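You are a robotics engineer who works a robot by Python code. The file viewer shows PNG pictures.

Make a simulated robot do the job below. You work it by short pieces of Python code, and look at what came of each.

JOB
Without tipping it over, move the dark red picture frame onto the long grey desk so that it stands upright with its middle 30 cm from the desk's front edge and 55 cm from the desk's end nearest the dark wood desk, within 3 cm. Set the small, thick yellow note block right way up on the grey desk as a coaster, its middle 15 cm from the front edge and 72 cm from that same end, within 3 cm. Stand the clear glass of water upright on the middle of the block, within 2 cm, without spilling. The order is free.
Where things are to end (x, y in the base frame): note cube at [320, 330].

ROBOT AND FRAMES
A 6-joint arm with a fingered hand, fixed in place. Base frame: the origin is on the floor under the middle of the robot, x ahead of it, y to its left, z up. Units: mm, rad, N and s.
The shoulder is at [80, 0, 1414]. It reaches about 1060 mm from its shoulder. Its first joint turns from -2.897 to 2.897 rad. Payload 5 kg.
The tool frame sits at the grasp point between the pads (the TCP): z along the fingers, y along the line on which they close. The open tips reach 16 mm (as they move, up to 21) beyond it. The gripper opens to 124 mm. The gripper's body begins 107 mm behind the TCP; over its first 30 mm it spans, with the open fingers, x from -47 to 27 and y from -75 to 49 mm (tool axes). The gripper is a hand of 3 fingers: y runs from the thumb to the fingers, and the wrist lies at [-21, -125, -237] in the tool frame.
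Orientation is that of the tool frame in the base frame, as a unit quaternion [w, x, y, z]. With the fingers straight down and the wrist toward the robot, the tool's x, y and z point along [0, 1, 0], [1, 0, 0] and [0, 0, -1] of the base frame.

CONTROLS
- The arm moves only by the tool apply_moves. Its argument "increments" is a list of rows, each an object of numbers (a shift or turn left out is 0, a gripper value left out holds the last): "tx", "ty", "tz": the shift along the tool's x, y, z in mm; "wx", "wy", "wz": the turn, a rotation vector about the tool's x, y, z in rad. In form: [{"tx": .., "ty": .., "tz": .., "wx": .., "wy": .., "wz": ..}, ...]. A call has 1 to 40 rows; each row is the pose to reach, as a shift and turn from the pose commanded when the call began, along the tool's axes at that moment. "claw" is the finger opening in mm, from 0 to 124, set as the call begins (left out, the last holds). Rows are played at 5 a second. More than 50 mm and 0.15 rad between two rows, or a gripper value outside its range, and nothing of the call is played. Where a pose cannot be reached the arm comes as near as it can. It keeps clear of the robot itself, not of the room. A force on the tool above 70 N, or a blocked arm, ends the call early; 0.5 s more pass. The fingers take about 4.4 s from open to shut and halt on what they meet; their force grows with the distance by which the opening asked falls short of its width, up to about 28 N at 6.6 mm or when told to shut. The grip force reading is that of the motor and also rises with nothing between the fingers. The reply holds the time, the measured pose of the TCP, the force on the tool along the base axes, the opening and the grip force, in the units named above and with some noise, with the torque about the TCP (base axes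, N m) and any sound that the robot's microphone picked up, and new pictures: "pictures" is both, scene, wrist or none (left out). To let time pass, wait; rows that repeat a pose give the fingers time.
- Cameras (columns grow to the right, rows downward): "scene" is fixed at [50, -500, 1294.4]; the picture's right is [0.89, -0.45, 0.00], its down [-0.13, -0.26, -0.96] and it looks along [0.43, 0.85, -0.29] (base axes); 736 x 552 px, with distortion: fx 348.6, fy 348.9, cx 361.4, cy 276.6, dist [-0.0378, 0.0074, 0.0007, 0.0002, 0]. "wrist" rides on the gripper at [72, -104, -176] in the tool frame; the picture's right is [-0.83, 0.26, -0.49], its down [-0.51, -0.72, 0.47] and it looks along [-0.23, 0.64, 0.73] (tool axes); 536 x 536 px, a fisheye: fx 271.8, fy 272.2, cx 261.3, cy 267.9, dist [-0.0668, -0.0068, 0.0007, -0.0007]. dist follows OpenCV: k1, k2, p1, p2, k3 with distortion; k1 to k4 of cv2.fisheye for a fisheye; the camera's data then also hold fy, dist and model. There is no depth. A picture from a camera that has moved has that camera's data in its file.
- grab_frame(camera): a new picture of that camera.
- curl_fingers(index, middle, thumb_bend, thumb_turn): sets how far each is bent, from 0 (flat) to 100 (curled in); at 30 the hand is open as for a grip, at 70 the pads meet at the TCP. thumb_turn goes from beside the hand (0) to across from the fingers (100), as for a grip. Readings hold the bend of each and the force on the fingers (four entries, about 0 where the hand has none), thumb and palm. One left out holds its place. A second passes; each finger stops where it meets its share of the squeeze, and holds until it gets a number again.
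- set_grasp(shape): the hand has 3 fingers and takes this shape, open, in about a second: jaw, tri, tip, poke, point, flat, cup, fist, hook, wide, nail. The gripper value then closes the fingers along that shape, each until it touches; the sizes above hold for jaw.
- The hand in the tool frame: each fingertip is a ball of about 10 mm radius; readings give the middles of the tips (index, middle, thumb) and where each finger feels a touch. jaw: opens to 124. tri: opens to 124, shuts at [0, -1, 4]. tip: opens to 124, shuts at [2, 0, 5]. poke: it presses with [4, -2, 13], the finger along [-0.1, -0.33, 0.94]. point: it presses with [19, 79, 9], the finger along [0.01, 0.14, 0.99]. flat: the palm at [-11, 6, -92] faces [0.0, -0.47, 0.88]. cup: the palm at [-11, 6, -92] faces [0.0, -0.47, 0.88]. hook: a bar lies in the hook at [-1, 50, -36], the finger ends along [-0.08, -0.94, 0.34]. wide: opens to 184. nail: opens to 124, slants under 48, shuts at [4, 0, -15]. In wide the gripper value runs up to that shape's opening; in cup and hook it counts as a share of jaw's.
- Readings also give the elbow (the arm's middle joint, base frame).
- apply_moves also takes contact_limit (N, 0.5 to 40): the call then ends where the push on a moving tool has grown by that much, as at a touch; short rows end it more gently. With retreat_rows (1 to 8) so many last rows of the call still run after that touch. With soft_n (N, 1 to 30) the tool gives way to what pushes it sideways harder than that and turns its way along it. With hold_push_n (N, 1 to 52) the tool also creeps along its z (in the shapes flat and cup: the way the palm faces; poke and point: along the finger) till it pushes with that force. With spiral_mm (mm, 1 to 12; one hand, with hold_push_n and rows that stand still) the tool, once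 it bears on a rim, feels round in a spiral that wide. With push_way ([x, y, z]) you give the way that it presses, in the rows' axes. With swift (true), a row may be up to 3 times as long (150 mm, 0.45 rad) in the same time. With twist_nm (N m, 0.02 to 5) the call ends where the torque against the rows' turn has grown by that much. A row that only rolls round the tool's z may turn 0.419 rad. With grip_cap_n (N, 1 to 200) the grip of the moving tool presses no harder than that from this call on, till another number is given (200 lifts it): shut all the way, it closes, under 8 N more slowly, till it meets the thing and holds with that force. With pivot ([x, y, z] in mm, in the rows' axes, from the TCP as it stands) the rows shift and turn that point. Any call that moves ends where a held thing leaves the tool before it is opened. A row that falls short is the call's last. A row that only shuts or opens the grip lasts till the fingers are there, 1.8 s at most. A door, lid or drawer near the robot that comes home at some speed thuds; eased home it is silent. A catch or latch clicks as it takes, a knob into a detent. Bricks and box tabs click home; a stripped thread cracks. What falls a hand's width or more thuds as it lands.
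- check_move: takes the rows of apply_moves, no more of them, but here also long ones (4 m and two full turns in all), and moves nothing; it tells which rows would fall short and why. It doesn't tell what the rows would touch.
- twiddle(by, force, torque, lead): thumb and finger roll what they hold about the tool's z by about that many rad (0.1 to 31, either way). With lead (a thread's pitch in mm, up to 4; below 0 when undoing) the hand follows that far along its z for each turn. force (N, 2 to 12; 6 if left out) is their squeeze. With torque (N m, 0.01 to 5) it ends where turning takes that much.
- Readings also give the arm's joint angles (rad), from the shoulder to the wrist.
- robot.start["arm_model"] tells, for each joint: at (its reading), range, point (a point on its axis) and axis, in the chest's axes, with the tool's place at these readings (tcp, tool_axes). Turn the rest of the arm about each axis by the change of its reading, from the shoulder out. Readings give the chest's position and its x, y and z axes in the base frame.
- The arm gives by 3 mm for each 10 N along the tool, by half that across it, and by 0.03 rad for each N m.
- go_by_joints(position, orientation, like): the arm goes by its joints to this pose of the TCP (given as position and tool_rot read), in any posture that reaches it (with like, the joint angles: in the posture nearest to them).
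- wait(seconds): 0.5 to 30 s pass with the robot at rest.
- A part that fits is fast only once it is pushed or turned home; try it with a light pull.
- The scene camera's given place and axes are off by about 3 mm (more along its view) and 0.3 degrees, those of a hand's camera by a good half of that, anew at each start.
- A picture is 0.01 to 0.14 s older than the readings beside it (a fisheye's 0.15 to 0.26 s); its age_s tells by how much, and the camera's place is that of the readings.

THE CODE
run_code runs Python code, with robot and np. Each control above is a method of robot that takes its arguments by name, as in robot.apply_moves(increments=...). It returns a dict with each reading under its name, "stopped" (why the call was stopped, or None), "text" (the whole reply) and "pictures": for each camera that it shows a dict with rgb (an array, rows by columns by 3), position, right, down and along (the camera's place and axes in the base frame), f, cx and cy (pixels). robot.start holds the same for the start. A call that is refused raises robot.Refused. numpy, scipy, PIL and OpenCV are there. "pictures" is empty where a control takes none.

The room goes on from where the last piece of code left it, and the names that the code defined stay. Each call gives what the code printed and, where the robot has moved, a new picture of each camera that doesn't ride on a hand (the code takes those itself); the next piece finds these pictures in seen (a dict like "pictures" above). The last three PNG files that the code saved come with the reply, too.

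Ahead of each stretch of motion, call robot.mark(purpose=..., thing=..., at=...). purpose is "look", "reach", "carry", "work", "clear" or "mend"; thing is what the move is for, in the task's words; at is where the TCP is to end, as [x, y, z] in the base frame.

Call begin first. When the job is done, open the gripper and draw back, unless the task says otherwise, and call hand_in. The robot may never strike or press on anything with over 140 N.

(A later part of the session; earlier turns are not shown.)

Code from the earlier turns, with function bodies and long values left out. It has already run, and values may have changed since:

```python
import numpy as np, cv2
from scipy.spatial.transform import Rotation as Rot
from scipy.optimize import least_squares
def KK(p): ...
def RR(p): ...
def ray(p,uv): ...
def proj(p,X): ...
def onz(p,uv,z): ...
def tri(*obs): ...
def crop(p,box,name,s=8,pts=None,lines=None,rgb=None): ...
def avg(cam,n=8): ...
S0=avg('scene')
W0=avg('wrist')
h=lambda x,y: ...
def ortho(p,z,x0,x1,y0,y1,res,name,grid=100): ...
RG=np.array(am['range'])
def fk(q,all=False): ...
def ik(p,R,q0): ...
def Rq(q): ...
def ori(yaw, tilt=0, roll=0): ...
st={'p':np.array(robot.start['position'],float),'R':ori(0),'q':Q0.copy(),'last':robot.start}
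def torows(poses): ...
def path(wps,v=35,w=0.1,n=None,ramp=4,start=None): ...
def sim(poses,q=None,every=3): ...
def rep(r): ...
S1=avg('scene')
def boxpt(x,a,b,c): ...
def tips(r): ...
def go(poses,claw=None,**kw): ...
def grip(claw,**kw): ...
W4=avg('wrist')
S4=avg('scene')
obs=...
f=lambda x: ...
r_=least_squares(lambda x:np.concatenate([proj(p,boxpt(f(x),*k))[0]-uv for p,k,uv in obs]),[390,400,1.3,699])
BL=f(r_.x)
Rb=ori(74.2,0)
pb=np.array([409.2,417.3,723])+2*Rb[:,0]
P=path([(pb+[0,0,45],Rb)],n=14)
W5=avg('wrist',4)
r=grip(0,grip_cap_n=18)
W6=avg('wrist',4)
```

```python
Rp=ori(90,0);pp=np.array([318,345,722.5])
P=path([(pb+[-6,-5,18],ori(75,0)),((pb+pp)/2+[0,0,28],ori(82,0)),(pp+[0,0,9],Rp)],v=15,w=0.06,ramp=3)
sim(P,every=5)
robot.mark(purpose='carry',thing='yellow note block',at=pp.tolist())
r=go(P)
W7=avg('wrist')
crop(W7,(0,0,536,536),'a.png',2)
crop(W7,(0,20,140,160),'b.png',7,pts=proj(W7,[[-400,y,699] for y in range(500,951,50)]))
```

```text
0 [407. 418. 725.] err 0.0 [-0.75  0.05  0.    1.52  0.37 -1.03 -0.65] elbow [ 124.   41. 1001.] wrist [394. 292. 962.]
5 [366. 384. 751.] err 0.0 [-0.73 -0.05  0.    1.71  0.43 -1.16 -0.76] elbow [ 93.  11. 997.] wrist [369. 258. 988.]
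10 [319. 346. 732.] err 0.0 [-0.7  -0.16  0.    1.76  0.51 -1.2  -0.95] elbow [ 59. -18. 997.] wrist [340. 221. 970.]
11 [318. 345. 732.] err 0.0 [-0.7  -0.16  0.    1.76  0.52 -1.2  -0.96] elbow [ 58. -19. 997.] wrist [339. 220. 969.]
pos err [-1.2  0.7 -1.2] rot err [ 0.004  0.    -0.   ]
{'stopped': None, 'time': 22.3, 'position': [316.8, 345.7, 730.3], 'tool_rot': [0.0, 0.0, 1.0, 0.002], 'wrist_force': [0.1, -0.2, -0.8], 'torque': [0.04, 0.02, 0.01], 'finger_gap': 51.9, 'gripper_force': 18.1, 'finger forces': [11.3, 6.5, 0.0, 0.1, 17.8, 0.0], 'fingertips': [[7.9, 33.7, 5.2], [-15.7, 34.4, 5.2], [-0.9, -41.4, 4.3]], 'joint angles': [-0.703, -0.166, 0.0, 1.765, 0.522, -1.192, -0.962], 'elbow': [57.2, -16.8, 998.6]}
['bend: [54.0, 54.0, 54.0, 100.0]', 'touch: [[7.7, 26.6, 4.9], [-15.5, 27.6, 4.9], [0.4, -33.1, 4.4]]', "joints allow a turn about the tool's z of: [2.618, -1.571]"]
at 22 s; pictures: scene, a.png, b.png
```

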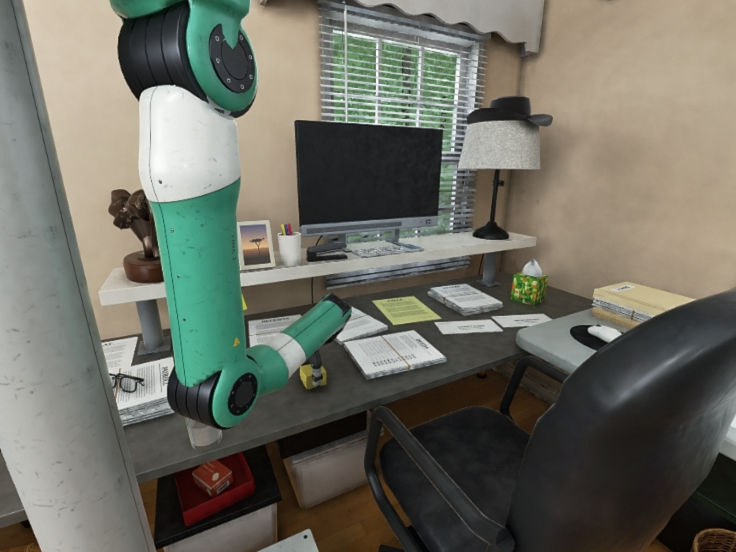

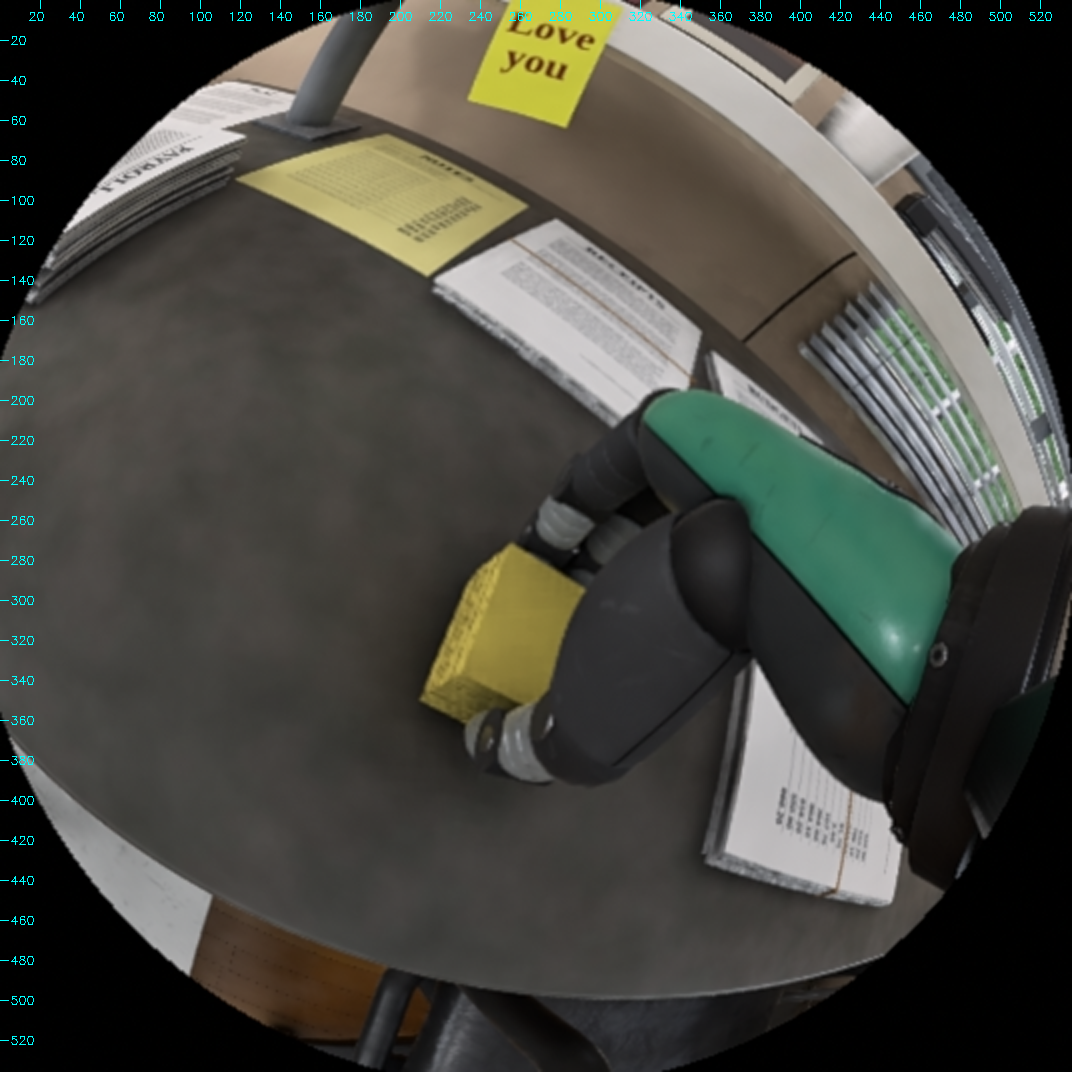

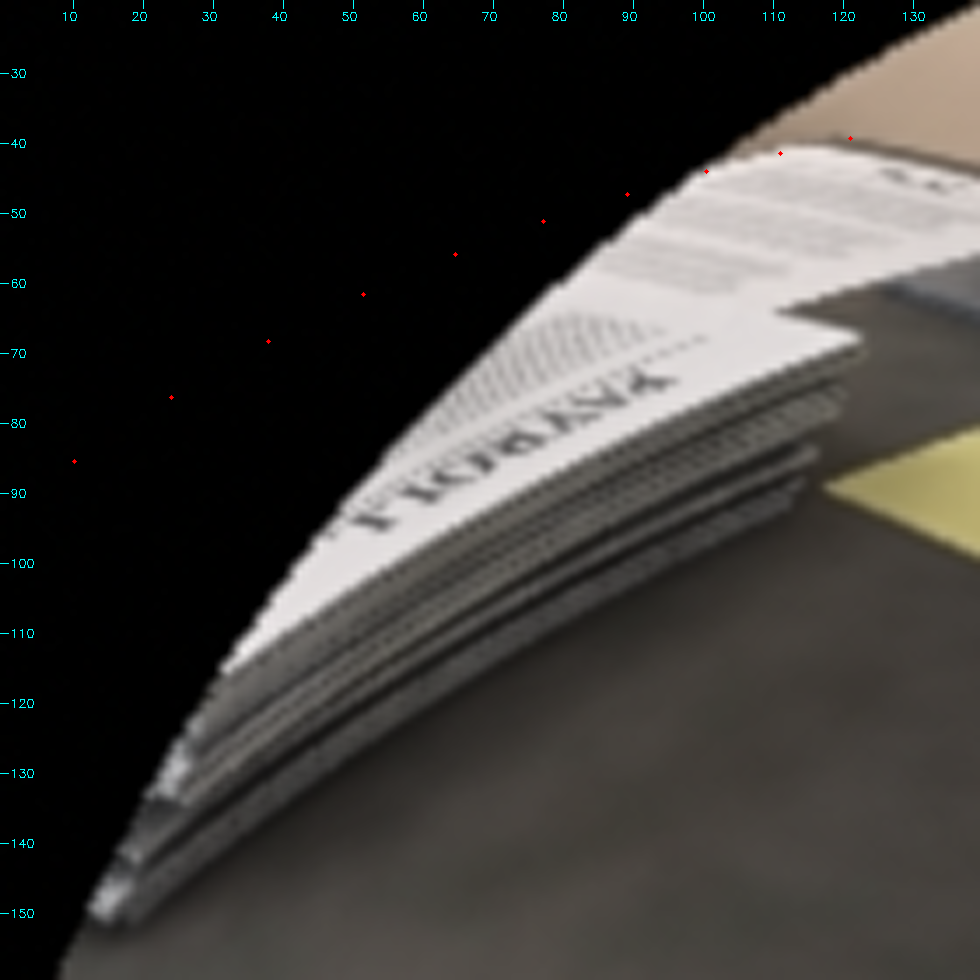

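```python
crop(W7,(95,25,155,70),'b.png',16,pts=proj(W7,[[x,950,699] for x in (-440,-420,-400,-380)]))
for uv in [(30,762),(215,895),(400,968),(620,997),(880,957)]: print(onz(W7,h(*uv),699.5))
print('notes fl',onz(W7,(116.5,89.2),699.5),onz(S0,(175.7,368.7),699.5))
print('notes bl',onz(W7,h(389,134),699.5),onz(S0,(178.5,332.3),699.5))
for uv in [(115,38.7),(117,38.5),(120,39)]: print(onz(W7,uv,699.5))
print('right end',onz(W0,h(310,200),699.5),onz(W0,h(505,305),699.5),onz(S0,h(1186,600),699.5))
```

```text
[155.787 199.2   699.5  ]
[244.994 201.802 699.5  ]
[320.09  202.595 699.5  ]
[432.004 204.391 699.5  ]
[780.474 205.167 699.5  ]
notes fl [-48.918 601.821 699.5  ] [-43.379 609.846 699.5  ]
notes bl [-40.139 885.276 699.5  ] [-35.086 891.626 699.5  ]
[-425.246  941.811  699.5  ]
[-421.791  949.014  699.5  ]
[-404.725  948.895  699.5  ]
right end [1755.848  864.485  699.5  ] [1756.123  273.474  699.5  ] [1746.85   381.207  699.5  ]
at 22 s; pictures: b.png
```

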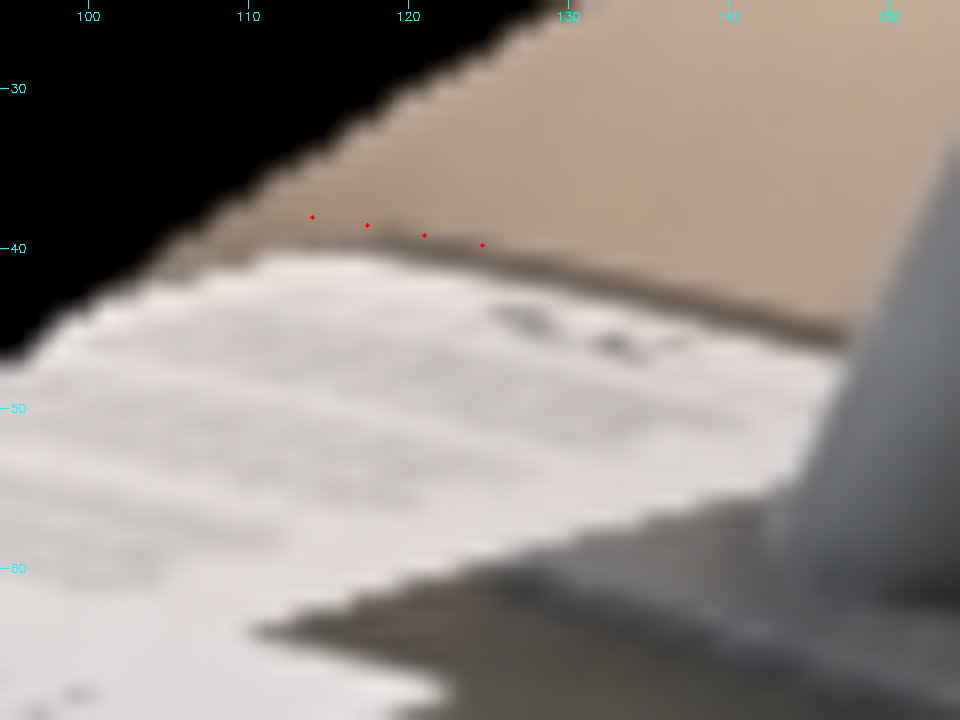

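```python
r=go([(pp+[0,0,d],Rp) for d in (6,3.5,1.5,0,-1)],contact_limit=4)
```

```text
pos err [0.2 0.5 0.6] rot err [0.002 0.002 0.   ]
{'stopped': None, 'time': 23.5, 'position': [318.2, 345.5, 722.1], 'tool_rot': [-0.001, 0.0, 1.0, 0.001], 'wrist_force': [-0.3, 0.2, -0.2], 'torque': [-0.04, 0.0, -0.02], 'finger_gap': 51.6, 'gripper_force': 18.3, 'finger forces': [11.4, 6.5, 0.0, 0.0, 18.0, 0.0], 'fingertips': [[7.9, 33.7, 5.2], [-15.7, 34.4, 5.2], [-0.9, -41.4, 4.3]], 'joint angles': [-0.702, -0.162, 0.0, 1.737, 0.525, -1.175, -0.974], 'elbow': [58.9, -18.9, 999.1]}
['bend: [54.0, 54.0, 53.0, 100.0]', 'touch: [[8.3, 26.5, 4.8], [-14.9, 27.0, 5.0], [0.7, -32.8, 4.0]]', "joints allow a turn about the tool's z of: [2.793, -1.745]"]
at 24 s; pictures: scene
```

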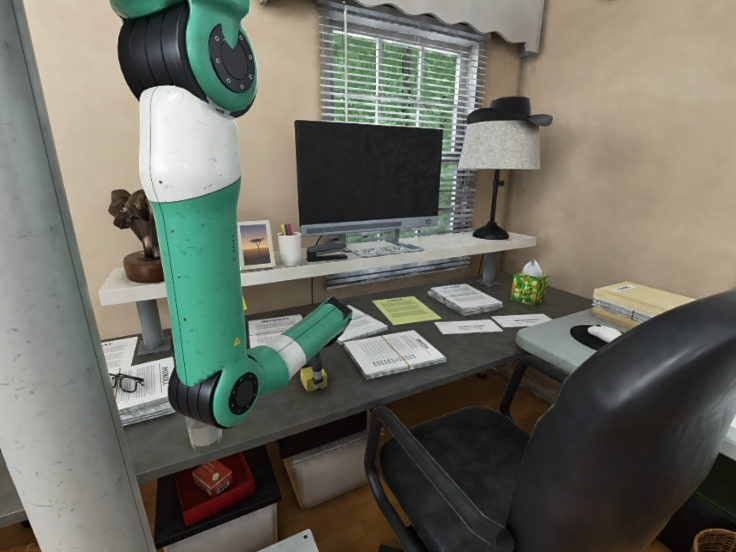

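```python
def frpt(x,a,b,c=0):
    # x: bottom-front middle xyz, yaw of the backward normal, lean, W, H ; a -1..1 right, b 0..1 up, c mm behind the face
    yaw,ln,Wd,H=x[3:7];n=np.array([np.cos(yaw),np.sin(yaw),0]);rt=np.array([n[1],-n[0],0]);up=n*np.sin(ln)+np.array([0,0,np.cos(ln)]);bk=n*np.cos(ln)-np.array([0,0,np.sin(ln)])
    return x[:3]+a*Wd/2*rt+b*H*up+c*bk
fobs=[(S0,(-1,1),(189,219.3)),(S0,(1,1),(230,217.3)),(S0,(1,0),(234.7,271)),(S0,(-1,0),(193.5,274.7))]
for zb in [975,980]:
    r_=least_squares(lambda x:np.r_[np.concatenate([proj(p,frpt(x,*k))[0]-uv for p,k,uv in fobs]),x[2]-zb],[110,670,979,1.45,.3,127,175])
    print(r_.x,np.degrees(r_.x[3:5]),r_.fun,frpt(r_.x,0,1))
FR=r_.x
crop(W4,(150,0,360,80),'a.png',5,pts=proj(W4,[frpt(FR,1,0),frpt(FR,-1,0)]))
```

```text
[109.921 677.066 975.      1.424   0.391 126.168 181.293] [81.589 22.429] [ 0.018 -0.069 -0.077  0.076  0.087  0.085 -0.029 -0.088  0.   ] [ 120.039  745.492 1142.579]
[108.983 658.64  980.      1.424   0.391 124.193 178.455] [81.589 22.429] [ 0.018 -0.069 -0.077  0.076  0.087  0.085 -0.029 -0.088  0.   ] [ 118.942  725.994 1144.956]
at 24 s; pictures: a.png
```

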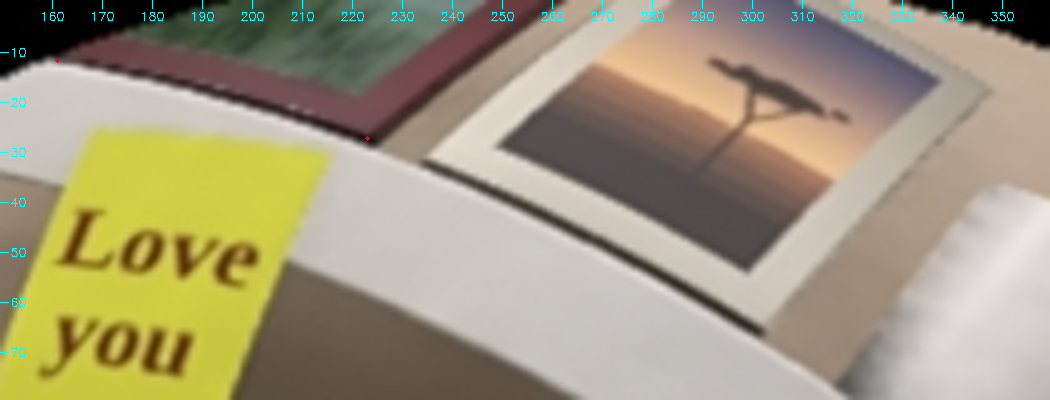

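```python
for uv in [(150,188),(168,200),(165,191)]:
    d=ray(S0,uv);print([S0['position']+d*(y+500)/d[1] for y in (650,750)])
print('note',tri((S0,(211.5,283)),(W4,(168,25.3))),tri((S0,(235.3,275.7)),(W4,(216,30.5))),tri((S0,(223.5,316.5)),(W4,h(288,184)),(W7,h(468,99))),tri((S0,(246.3,307.8)),(W4,h(377,199)),(W7,h(567,127))))
P=path([(pp+[-3,3,65],ori(90,0)),(np.array([220,460,1030]),ori(86,0)),(np.array([125,655,1208]),ori(82,-8))],v=36)
q=sim(P);print(robot.check_move(increments=torows(P))['text'])
Rf=ori(81.6,-22.4)
sim([(np.array([122,715,1210]),ori(81.6,-17)),(frpt(FR,0,1+45/178,7),Rf),(frpt(FR,0,1-25/178,7),Rf)],q,1)
```

```text
[array([ -31.615,  650.   , 1248.545]), array([ -38.711,  750.   , 1244.558])]
[array([   8.931,  650.   , 1213.632]), array([   5.359,  750.   , 1206.609])]
[array([   4.732,  650.   , 1239.018]), array([   0.796,  750.   , 1234.203])]
note (array([ 95.196, 633.82 , 954.745]), [0.13, 0.28]) (array([168.924, 633.78 , 969.055]), [0.07, 0.16]) (array([117.437, 634.017, 836.366]), [0.22, 1.54, 2.14]) (array([191.481, 636.829, 851.562]), [0.47, 0.82, 1.89])
0 [318. 345. 724.] err 0.0 [-0.7  -0.16  0.    1.74  0.52 -1.18 -0.97] elbow [ 58. -18. 997.] wrist [339. 220. 962.]
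3 [314. 349. 798.] err 0.0 [-0.72 -0.16  0.    1.94  0.48 -1.35 -0.85] elbow [ 59. -19. 997.] wrist [ 335.  224. 1036.]
6 [287. 377. 893.] err 0.0 [-0.84 -0.11  0.    2.16  0.4  -1.53 -0.62] elbow [ 76.  -5. 996.] wrist [ 306.  252. 1131.]
9 [247. 424. 976.] err 0.0 [-1.02  0.02  0.    2.28  0.3  -1.71 -0.37] elbow [105.  41. 999.] wrist [ 262.  298. 1214.]
12 [ 208.  478. 1055.] err 0.0 [-1.19  0.23  0.    2.29  0.19 -1.89 -0.18] elbow [ 128.  123. 1018.] wrist [ 220.  353. 1293.]
15 [ 173.  545. 1126.] err 7.4 [-1.33  0.47  0.    2.15  0.09 -2.01 -0.07] elbow [ 132.  217. 1061.] wrist [ 183.  427. 1362.]
16 [ 161.  570. 1147.] err 15.2 [-1.37  0.54  0.    2.08  0.06 -2.01 -0.04] elbow [ 129.  244. 1079.] wrist [ 171.  456. 1379.]
17 [ 150.  595. 1167.] err 20.6 [-1.41  0.62  0.    1.99  0.03 -2.01 -0.02] elbow [ 124.  271. 1100.] wrist [ 160.  487. 1398.]
18 [ 139.  621. 1186.] err 23.2 [-1.44  0.71  0.    1.89  0.01 -2.01  0.  ] elbow [ 119.  297. 1124.] wrist [ 149.  520. 1418.]
19 [ 131.  641. 1199.] err 23.0 [-1.46  0.78  0.    1.8  -0.01 -2.01  0.02] elbow [ 115.  317. 1145.] wrist [ 140.  547. 1434.]
20 [ 126.  653. 1207.] err 21.9 [-1.47  0.82  0.    1.74 -0.02 -2.01  0.02] elbow [ 112.  328. 1158.] wrist [ 136.  562. 1444.]
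21 [ 125.  655. 1208.] err 21.6 [-1.47  0.83  0.    1.73 -0.02 -2.01  0.03] elbow [ 112.  330. 1161.] wrist [ 135.  565. 1446.]
would fall short: row 16, 17, 18, 19, 20, 21, 22 (row 16: joint 5 at its end (1 is at the shoulder); short by 22.0 mm and 0.017 rad; no clear posture reaches the last pose from here; it does with the tool turned by [0.209, 0.157, -0.017] rad about the base axes)
fingertips at the last pose, as now bent (base frame): [[121.0, 690.0, 1199.0], [144.0, 686.0, 1199.0], [119.0, 615.0, 1210.0]]
0 [ 122  715 1210] err 2.6 [-1.49  1.05  0.    1.31 -0.02 -2.01  0.05] elbow [ 112.  377. 1240.] wrist [ 136.  664. 1472.]
1 [ 122.  749. 1184.] err 0.0 [-1.49  1.15  0.    1.   -0.02 -1.9   0.06] elbow [ 113.  394. 1282.] wrist [ 140.  722. 1451.]
2 [ 118.  723. 1119.] err 0.0 [-1.49  0.99  0.    1.16 -0.02 -1.9   0.06] elbow [ 109.  367. 1218.] wrist [ 136.  695. 1386.]
at 24 s; pictures: scene
```

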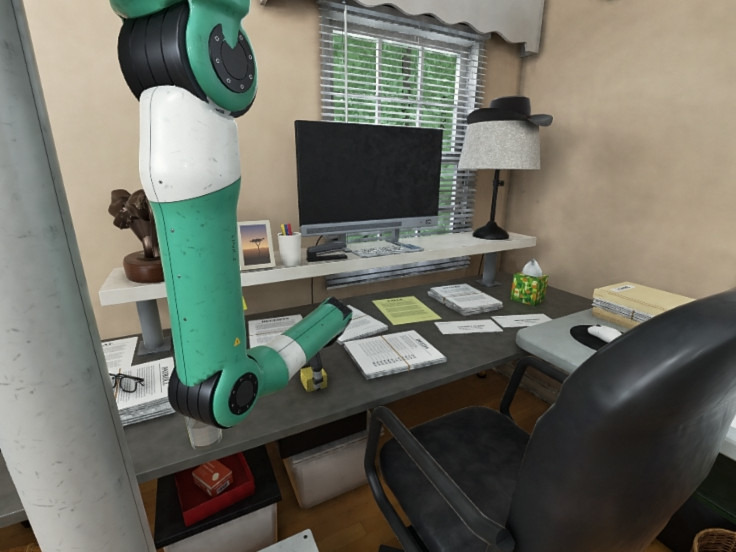

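```python
RGs=RG.copy();RG[5,0]=-2.8
for roll in [0,20,35,50]:
    R=ori(81.6,-22.4,roll);q,e=ik(frpt(FR,0,1-28/178,7),R,[-1.4,1,0,1.2,0,-1.9,0]);pts=fk(q,True)[2]
    print('roll',roll,'z',R[:,2],'grasp',q,'wrist',pts[5])
    for yaw in [81.6,60,40]:
        out=[]
        for tilt,y in [(-22.4,560),(-15,545),(-8,530),(0,515)]:
            q2,e=ik(np.array([160,y,1137.]),ori(yaw,tilt,roll),q);out.append(round(q2[5],2))
        print('   yaw',yaw,out)
RG[:]=RGs
```

```text
roll 0 z [-0.056 -0.377 -0.925] grasp [-1.49   0.981  0.     1.168 -0.017 -1.895  0.058] wrist [ 135.815  693.977 1383.514]
   yaw 81.6 [np.float64(-2.28), np.float64(-2.24), np.float64(-2.17), np.float64(-2.08)]
   yaw 60 [np.float64(-2.31), np.float64(-2.26), np.float64(-2.2), np.float64(-2.1)]
   yaw 40 [np.float64(-2.35), np.float64(-2.3), np.float64(-2.24), np.float64(-2.15)]
roll 20 z [-0.391 -0.304 -0.869] grasp [-1.375  0.932  0.     1.21   0.303 -1.858  0.254] wrist [ 213.705  674.139 1363.511]
   yaw 81.6 [np.float64(-2.23), np.float64(-2.17), np.float64(-2.1), np.float64(-2.0)]
   yaw 60 [np.float64(-2.21), np.float64(-2.16), np.float64(-2.09), np.float64(-1.98)]
   yaw 40 [np.float64(-2.22), np.float64(-2.18), np.float64(-2.11), np.float64(-2.01)]
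roll 35 z [-0.613 -0.225 -0.757] grasp [-1.296  0.874  0.     1.237  0.53  -1.79   0.388] wrist [ 263.698  653.82  1332.46 ]
   yaw 81.6 [np.float64(-2.13), np.float64(-2.06), np.float64(-1.99), np.float64(-1.89)]
   yaw 60 [np.float64(-2.07), np.float64(-2.01), np.float64(-1.93), np.float64(-1.81)]
   yaw 40 [np.float64(-2.05), np.float64(-1.99), np.float64(-1.91), np.float64(-1.79)]
roll 50 z [-0.794 -0.13  -0.594] grasp [-1.231  0.8    0.     1.258  0.74  -1.692  0.5  ] wrist [ 302.631  630.349 1289.923]
   yaw 81.6 [np.float64(-2.0), np.float64(-1.93), np.float64(-1.86), np.float64(-1.77)]
   yaw 60 [np.float64(-1.89), np.float64(-1.81), np.float64(-1.72), np.float64(-1.61)]
   yaw 40 [np.float64(-1.82), np.float64(-1.73), np.float64(-1.64), np.float64(-1.5)]
at 24 s; pictures: none, as the robot has not moved
```

```python
print('monitor bl',tri((S1,(300.5,236)),(W4,h(741,166))),tri((S1,(300,225)),(W4,h(770,142))))
X=tri((S1,(300.5,236)),(W4,h(741,166)))[0];d=ray(S1,(295,120));print('monitor tl',S1['position']+d*(X[1]+500)/d[1])
print('cup',tri((S1,(282,223.5)),(W4,h(726,78))))
ROLL=42
Rf=ori(81.6,-22.4,ROLL)
pre=frpt(FR,0.3,1+52/178,7)
P=path([(pp+[-2,3,62],ori(90,0)),(np.array([240,470,1030]),ori(86,-2,22)),(np.array([165,655,1205]),ori(82,-12,39)),(pre,Rf)],v=36)
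q=sim(P,every=2);print(len(P),robot.check_move(increments=torows(P))['text'])
sim([(frpt(FR,0,1-26/178,7),Rf)],q,1)
```

```text
monitor bl (array([ 432.509,  771.363, 1052.35 ]), [0.15, 0.29]) (array([ 431.546,  758.885, 1095.961]), [0.53, 1.02])
monitor tl [ 433.391  771.363 1460.605]
cup (array([ 353.349,  722.756, 1111.775]), [0.0, 0.01])
0 [318. 345. 724.] err 0.0 [-0.7  -0.16  0.    1.74  0.52 -1.18 -0.97] elbow [ 59. -18. 997.] wrist [339. 220. 962.]
2 [317. 347. 764.] err 0.0 [-0.71 -0.17  0.    1.85  0.5  -1.27 -0.91] elbow [ 57. -19. 997.] wrist [ 338.  222. 1001.]
4 [310. 356. 829.] err 0.0 [-0.73 -0.14  0.    2.    0.48 -1.43 -0.79] elbow [ 66. -12. 997.] wrist [ 336.  231. 1066.]
6 [294. 380. 890.] err 0.0 [-0.78 -0.06  0.    2.09  0.5  -1.59 -0.61] elbow [ 91.  11. 997.] wrist [ 338.  255. 1125.]
8 [274. 412. 946.] err 0.0 [-0.83  0.05  0.    2.11  0.54 -1.73 -0.42] elbow [ 121.   45. 1001.] wrist [ 341.  287. 1175.]
10 [252. 448. 999.] err 0.0 [-0.89  0.17  0.    2.1   0.6  -1.83 -0.22] elbow [ 149.   85. 1011.] wrist [ 341.  323. 1220.]
12 [ 232.  485. 1051.] err 0.0 [-0.95  0.3   0.    2.07  0.65 -1.9  -0.03] elbow [ 173.  129. 1028.] wrist [ 339.  360. 1265.]
14 [ 215.  523. 1105.] err 0.0 [-1.    0.43  0.    2.02  0.69 -1.95  0.14] elbow [ 193.  176. 1053.] wrist [ 335.  400. 1312.]
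16 [ 197.  564. 1155.] err 0.0 [-1.06  0.57  0.    1.92  0.71 -1.98  0.29] elbow [ 206.  224. 1086.] wrist [ 331.  445. 1356.]
18 [ 178.  615. 1195.] err 0.0 [-1.12  0.71  0.    1.77  0.72 -1.96  0.4 ] elbow [ 211.  269. 1124.] wrist [ 324.  501. 1390.]
20 [ 158.  678. 1204.] err 0.0 [-1.18  0.83  0.    1.53  0.69 -1.89  0.46] elbow [ 206.  309. 1163.] wrist [ 314.  574. 1398.]
22 [ 145.  734. 1195.] err 0.0 [-1.23  0.97  0.    1.21  0.65 -1.82  0.46] elbow [ 201.  344. 1212.] wrist [ 308.  649. 1392.]
24 [ 141.  749. 1190.] err 0.0 [-1.25  1.02  0.    1.1   0.64 -1.78  0.45] elbow [ 199.  354. 1229.] wrist [ 306.  671. 1388.]
25 every row is in reach
fingertips at the last pose, as now bent (base frame): [[137.0, 783.0, 1179.0], [153.0, 775.0, 1165.0], [133.0, 712.0, 1204.0]]
0 [ 118.  723. 1118.] err 0.0 [-1.26  0.85  0.    1.24  0.63 -1.75  0.44] elbow [ 181.  321. 1167.] wrist [ 284.  644. 1316.]
at 24 s; pictures: scene
```

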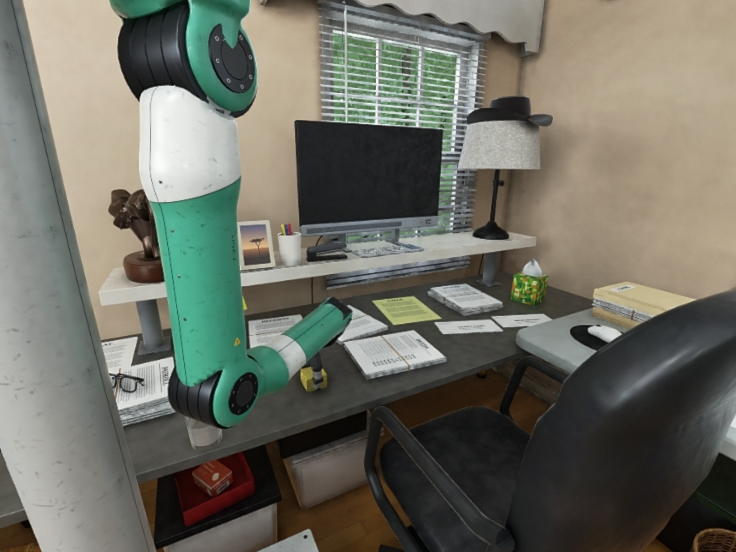

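```python
robot.mark(purpose='clear',thing='yellow note block',at=(pp+[-2,3,62]).tolist())
r=grip(76)
robot.mark(purpose='reach',thing='dark red picture frame',at=frpt(FR,0,1-26/178,7).tolist())
r=go(P)
W8=avg('wrist');S8=avg('scene')
def frl(p,x): return [proj(p,[frpt(x,*(np.array(a)*(1-t)+np.array(b)*t)) for t in np.linspace(0,1,10)]) for a,b in [((-1,0),(-1,1)),((-1,1),(1,1)),((1,1),(1,0)),((1,0),(-1,0))]]
crop(W8,(0,0,536,536),'a.png',2,lines=frl(W8,FR))
```

```text
{'stopped': None, 'time': 24.9, 'position': [318.3, 346.1, 721.8], 'tool_rot': [-0.001, 0.0, 1.0, 0.001], 'wrist_force': [0.2, 0.1, 0.3], 'torque': [-0.01, -0.01, -0.02], 'finger_gap': 76.1, 'gripper_force': 0.0, 'finger forces': [0.0, 0.1, 0.0, 0.0, 0.0, 0.0], 'fingertips': [[8.0, 46.9, 5.0], [-15.6, 47.5, 5.5], [0.0, -50.4, 3.9]], 'joint angles': [-0.702, -0.162, 0.0, 1.733, 0.527, -1.171, -0.977], 'elbow': [58.9, -18.9, 999.1]}
['mean force: [-0.15, -0.25, 0.39]', 'bend: [46.0, 46.0, 45.0, 99.0]', "joints allow a turn about the tool's z of: [2.793, -1.745]"]
pos err [-1.326  0.953 -0.374] rot err [-0.005  0.    -0.003]
{'stopped': None, 'time': 30.3, 'position': [139.9, 750.3, 1190.1], 'tool_rot': [-0.364, 0.139, 0.908, -0.157], 'wrist_force': [-0.1, 0.2, 0.3], 'torque': [-0.02, -0.03, 0.02], 'finger_gap': 76.2, 'gripper_force': 0.0, 'finger forces': [0.0, 0.0, 0.1, 0.0, 0.0, 0.0], 'fingertips': [[8.0, 46.9, 5.0], [-15.8, 45.9, 4.7], [0.0, -49.1, 4.4]], 'joint angles': [-1.248, 1.023, 0.0, 1.094, 0.637, -1.782, 0.452], 'elbow': [198.9, 355.3, 1229.9]}
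['bend: [46.0, 46.0, 45.0, 99.0]', "joints allow a turn about the tool's z of: [0.698, -1.047]"]
at 30 s; pictures: scene, a.png
```

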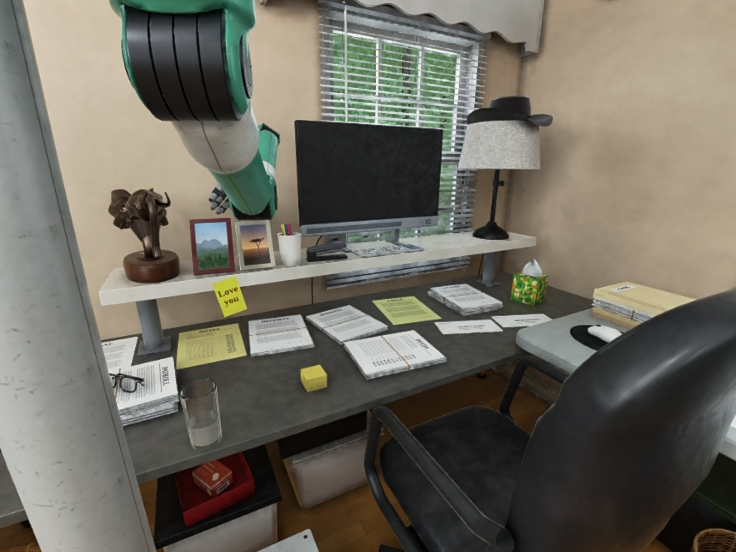

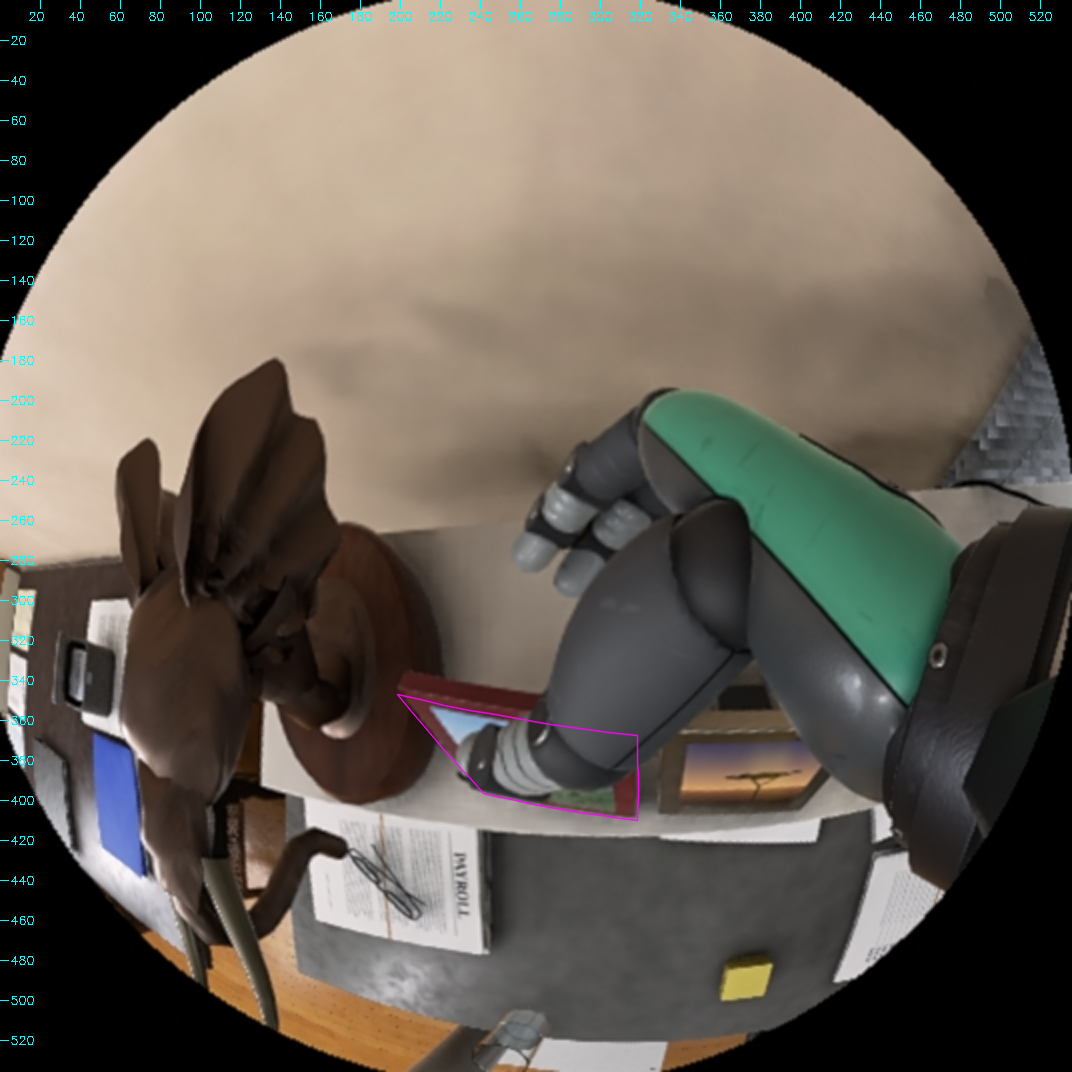

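```python
crop(W8,(180,310,420,430),'a.png',5)
crop(W8,(130,385,290,536),'b.png',7)
for uv in [h(299,971),h(293,925),h(286,800),h(470,1024),h(640,1040),h(760,1032)]: print(onz(W8,uv,699.5))
print('block top',[onz(W8,h(*u),740) for u in [(723,966),(772,961),(767,996),(720,1001)]])
print('notes fr',onz(W8,h(818,842),699.5))
print('frame TL',tri((S0,(189,219.3)),(W8,h(396,694))),'back',onz(W8,h(402,672),1139))
print('frame BR',tri((S0,(234.7,271)),(W8,h(637,818)),(W4,(223.3,27))))
print('white strut',onz(W8,h(720,686),976),onz(W8,h(660,812),980))
print('shelf edge',onz(W8,h(560,833),975),onz(W8,h(262,785),975),tri((S0,(98,291)),(W8,h(262,785))))
crop(S8,(290,355,340,400),'c.png',16)
```

```text
[-396.594  212.572  699.5  ]
[-397.401  322.618  699.5  ]
[-400.849  569.58   699.5  ]
[-70.278 215.369 699.5  ]
[186.657 214.126 699.5  ]
[368.632 203.691 699.5  ]
block top [array([280.028, 384.952, 740.   ]), array([346.618, 381.434, 740.   ]), array([352.113, 313.977, 740.   ]), array([286.065, 318.004, 740.   ])]
notes fr [396.482 547.662 699.5  ]
frame TL (array([  57.095,  735.158, 1144.929]), [0.14, 0.37]) back [  56.176  747.949 1139.   ]
frame BR (array([170.267, 650.979, 980.302]), [0.11, 0.12, 0.24])
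white strut [233.001 752.18  976.   ] [187.469 655.418 980.   ]
shelf edge [109.961 636.758 975.   ] [-198.667  636.356  975.   ] (array([-200.667,  636.123,  974.255]), [0.39, 0.43])
at 30 s; pictures: a.png, b.png, c.png
```

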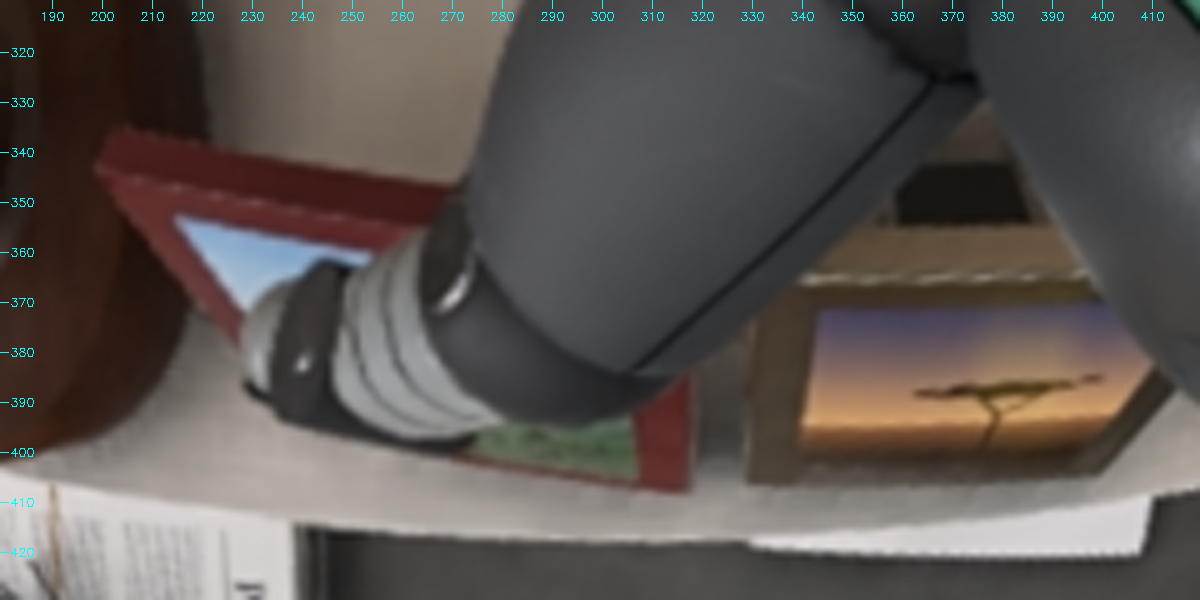

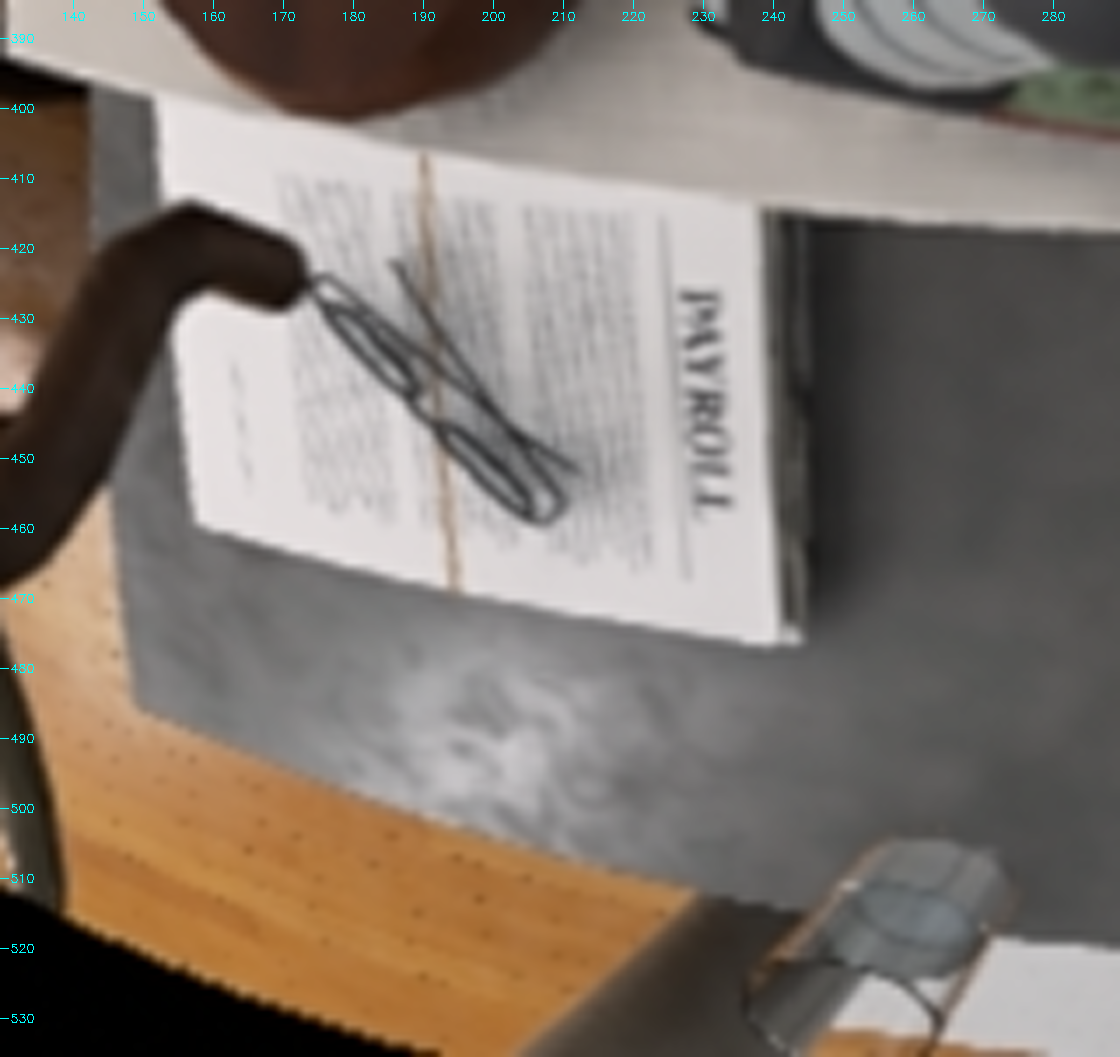

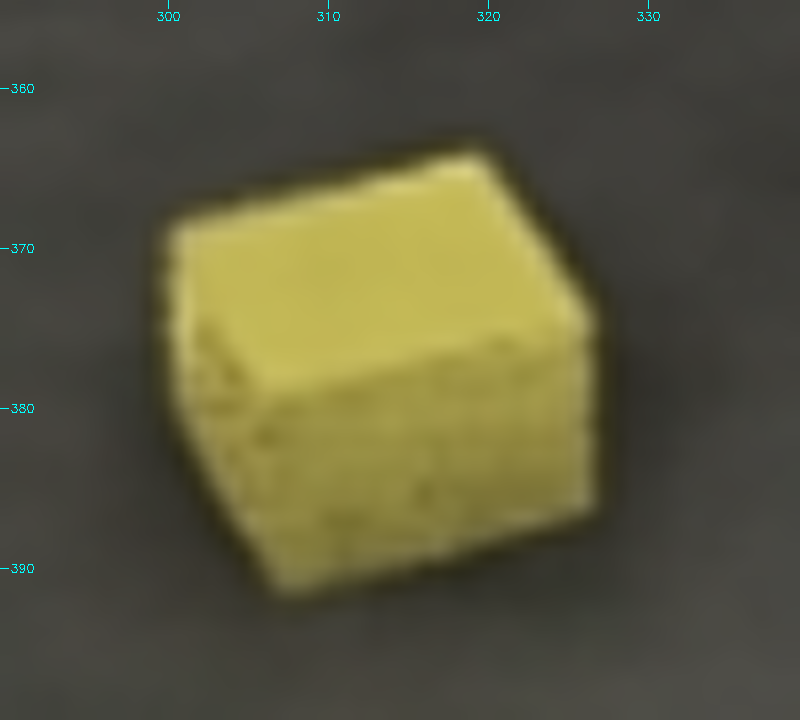

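```python
fobs2=fobs+[(W8,(-1,1),(198.3,343.7)),(W8,(1,0),(317.7,408)),(W4,(1,0),(223.3,27))]
r_=least_squares(lambda x:np.r_[np.concatenate([proj(p,frpt(x,*k))[0]-uv for p,k,uv in fobs2]),proj(W8,frpt(x,x[7],1))[0]-(260,355.3)],np.r_[FR,0])
FR=r_.x[:7];print(FR,np.degrees(FR[3:5]),r_.fun,frpt(FR,0,1))
fy,fl=np.degrees(FR[3:5])
Rf=ori(fy,-fl,ROLL);pf=frpt(FR,0.05,1-24/FR[6],7)
P=path([(pf,Rf)],v=14,ramp=3)
r=go(P,claw=44);print(tips(r))
W9=avg('wrist',6)
crop(W9,(130,170,460,500),'a.png',3,lines=frl(W9,FR))
```

```text
[108.588 660.946 980.354   1.429   0.4   123.913 178.471] [81.848 22.932] [-0.132 -0.118 -0.412  0.015 -0.193 -0.2   -0.169 -0.348  0.117 -0.022  0.454  0.106 -0.253  0.155 -0.006  0.035] [ 118.449  729.784 1144.72 ]
pos err [-1.104  1.531 -0.59 ] rot err [ 0.    -0.001  0.   ]
{'stopped': None, 'time': 32.4, 'position': [120.0, 728.0, 1119.3], 'tool_rot': [-0.363, 0.136, 0.908, -0.16], 'wrist_force': [0.6, -0.9, 1.1], 'torque': [-0.04, -0.04, -0.02], 'finger_gap': 43.7, 'gripper_force': 0.0, 'finger forces': [0.1, 0.0, 0.0, 0.0, 0.0, 0.1], 'fingertips': [[7.3, 32.1, 4.5], [-15.4, 32.0, 5.5], [-0.3, -32.9, 3.8]], 'joint angles': [-1.264, 0.867, 0.0, 1.208, 0.63, -1.747, 0.436], 'elbow': [183.6, 325.6, 1173.7]}
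['bend: [56.0, 56.0, 56.0, 100.0]', "joints allow a turn about the tool's z of: [0.698, -1.047]"]
[[ 115.93   759.057 1108.217]
 [ 131.094  750.534 1093.599]
 [ 113.238  697.163 1129.315]]
at 32 s; pictures: scene, a.png
```

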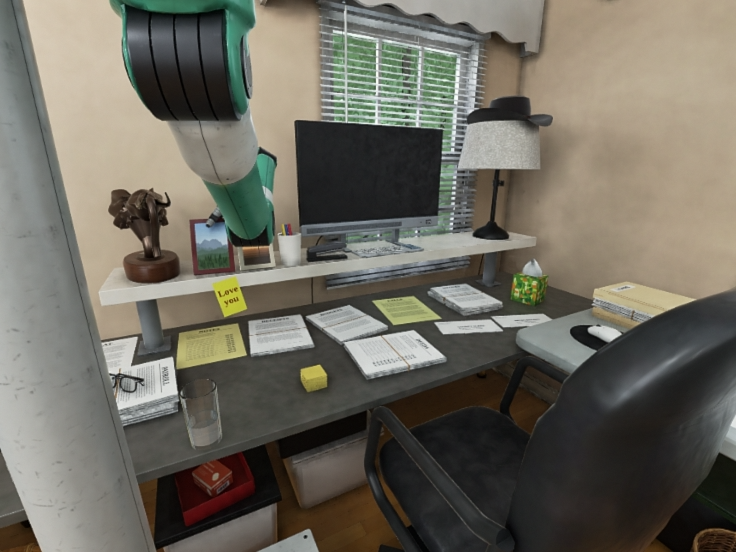

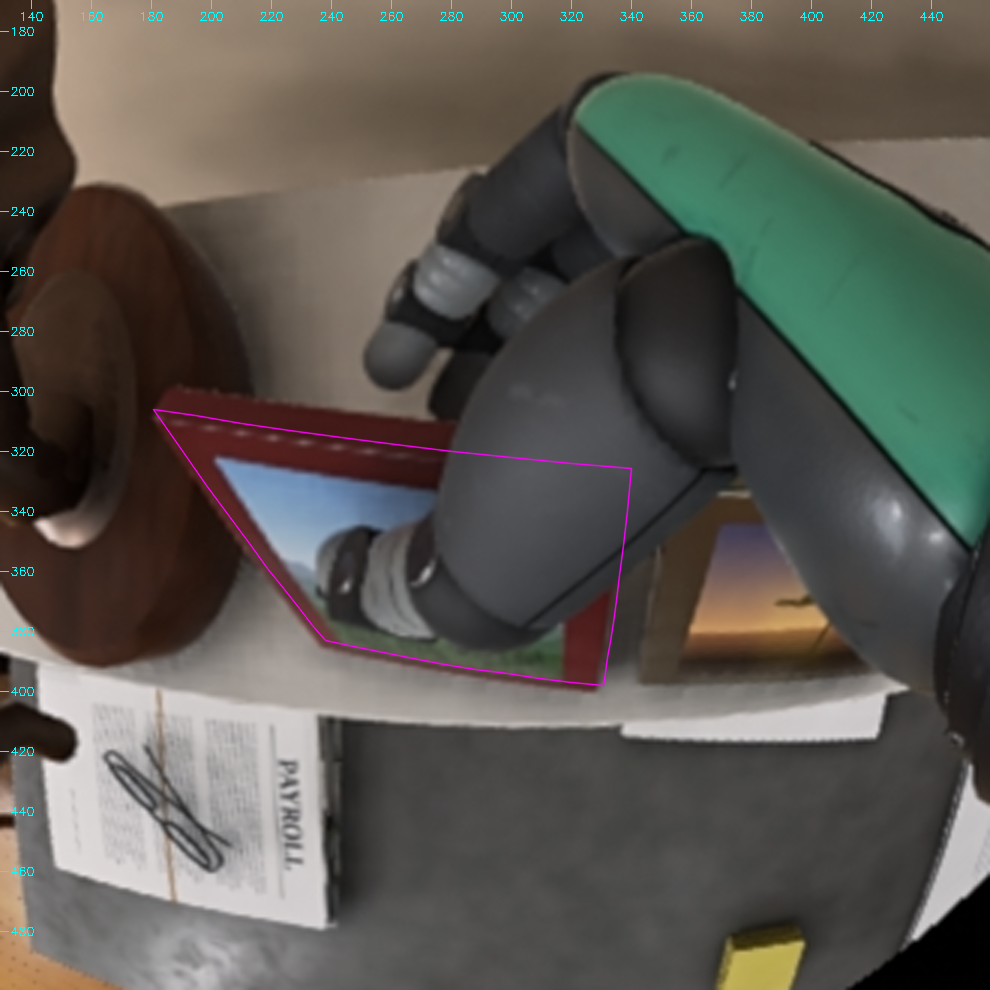

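```python
print('strut foot',onz(W9,(279,288),975))
pf=pf-3*Rf[:,1]
r=go(path([(pf,Rf)],n=8,ramp=1),claw=0,grip_cap_n=24);print(tips(r));rg=r
W10=avg('wrist',6)
crop(W10,(130,170,460,500),'a.png',3,lines=frl(W10,FR))
```

```text
strut foot [ 99.426 802.661 975.   ]
pos err [0.288 1.166 1.742] rot err [-0.002  0.002  0.   ]
{'stopped': None, 'time': 36.7, 'position': [121.0, 724.9, 1122.8], 'tool_rot': [-0.364, 0.136, 0.907, -0.161], 'wrist_force': [0.5, 0.3, -0.1], 'torque': [0.07, 0.01, 0.03], 'finger_gap': 5.9, 'gripper_force': 24.3, 'finger forces': [14.5, 9.5, 0.1, 0.0, 22.8, 0.0], 'fingertips': [[7.5, 8.1, 4.4], [-15.2, 8.6, 3.4], [-0.2, -18.0, 2.9]], 'joint angles': [-1.262, 0.86, 0.0, 1.225, 0.632, -1.758, 0.442], 'elbow': [185.1, 326.7, 1171.8]}
['bend: [70.0, 70.0, 65.0, 100.0]', 'touch: [[7.8, 2.7, 4.3], [-15.7, 2.4, 4.4], [0.5, -10.1, 3.1]]', "joints allow a turn about the tool's z of: [0.698, -1.222]"]
[[ 113.716  734.161 1121.251]
 [ 130.327  726.545 1107.738]
 [ 116.765  707.867 1127.738]]
at 37 s; pictures: scene, a.png
```

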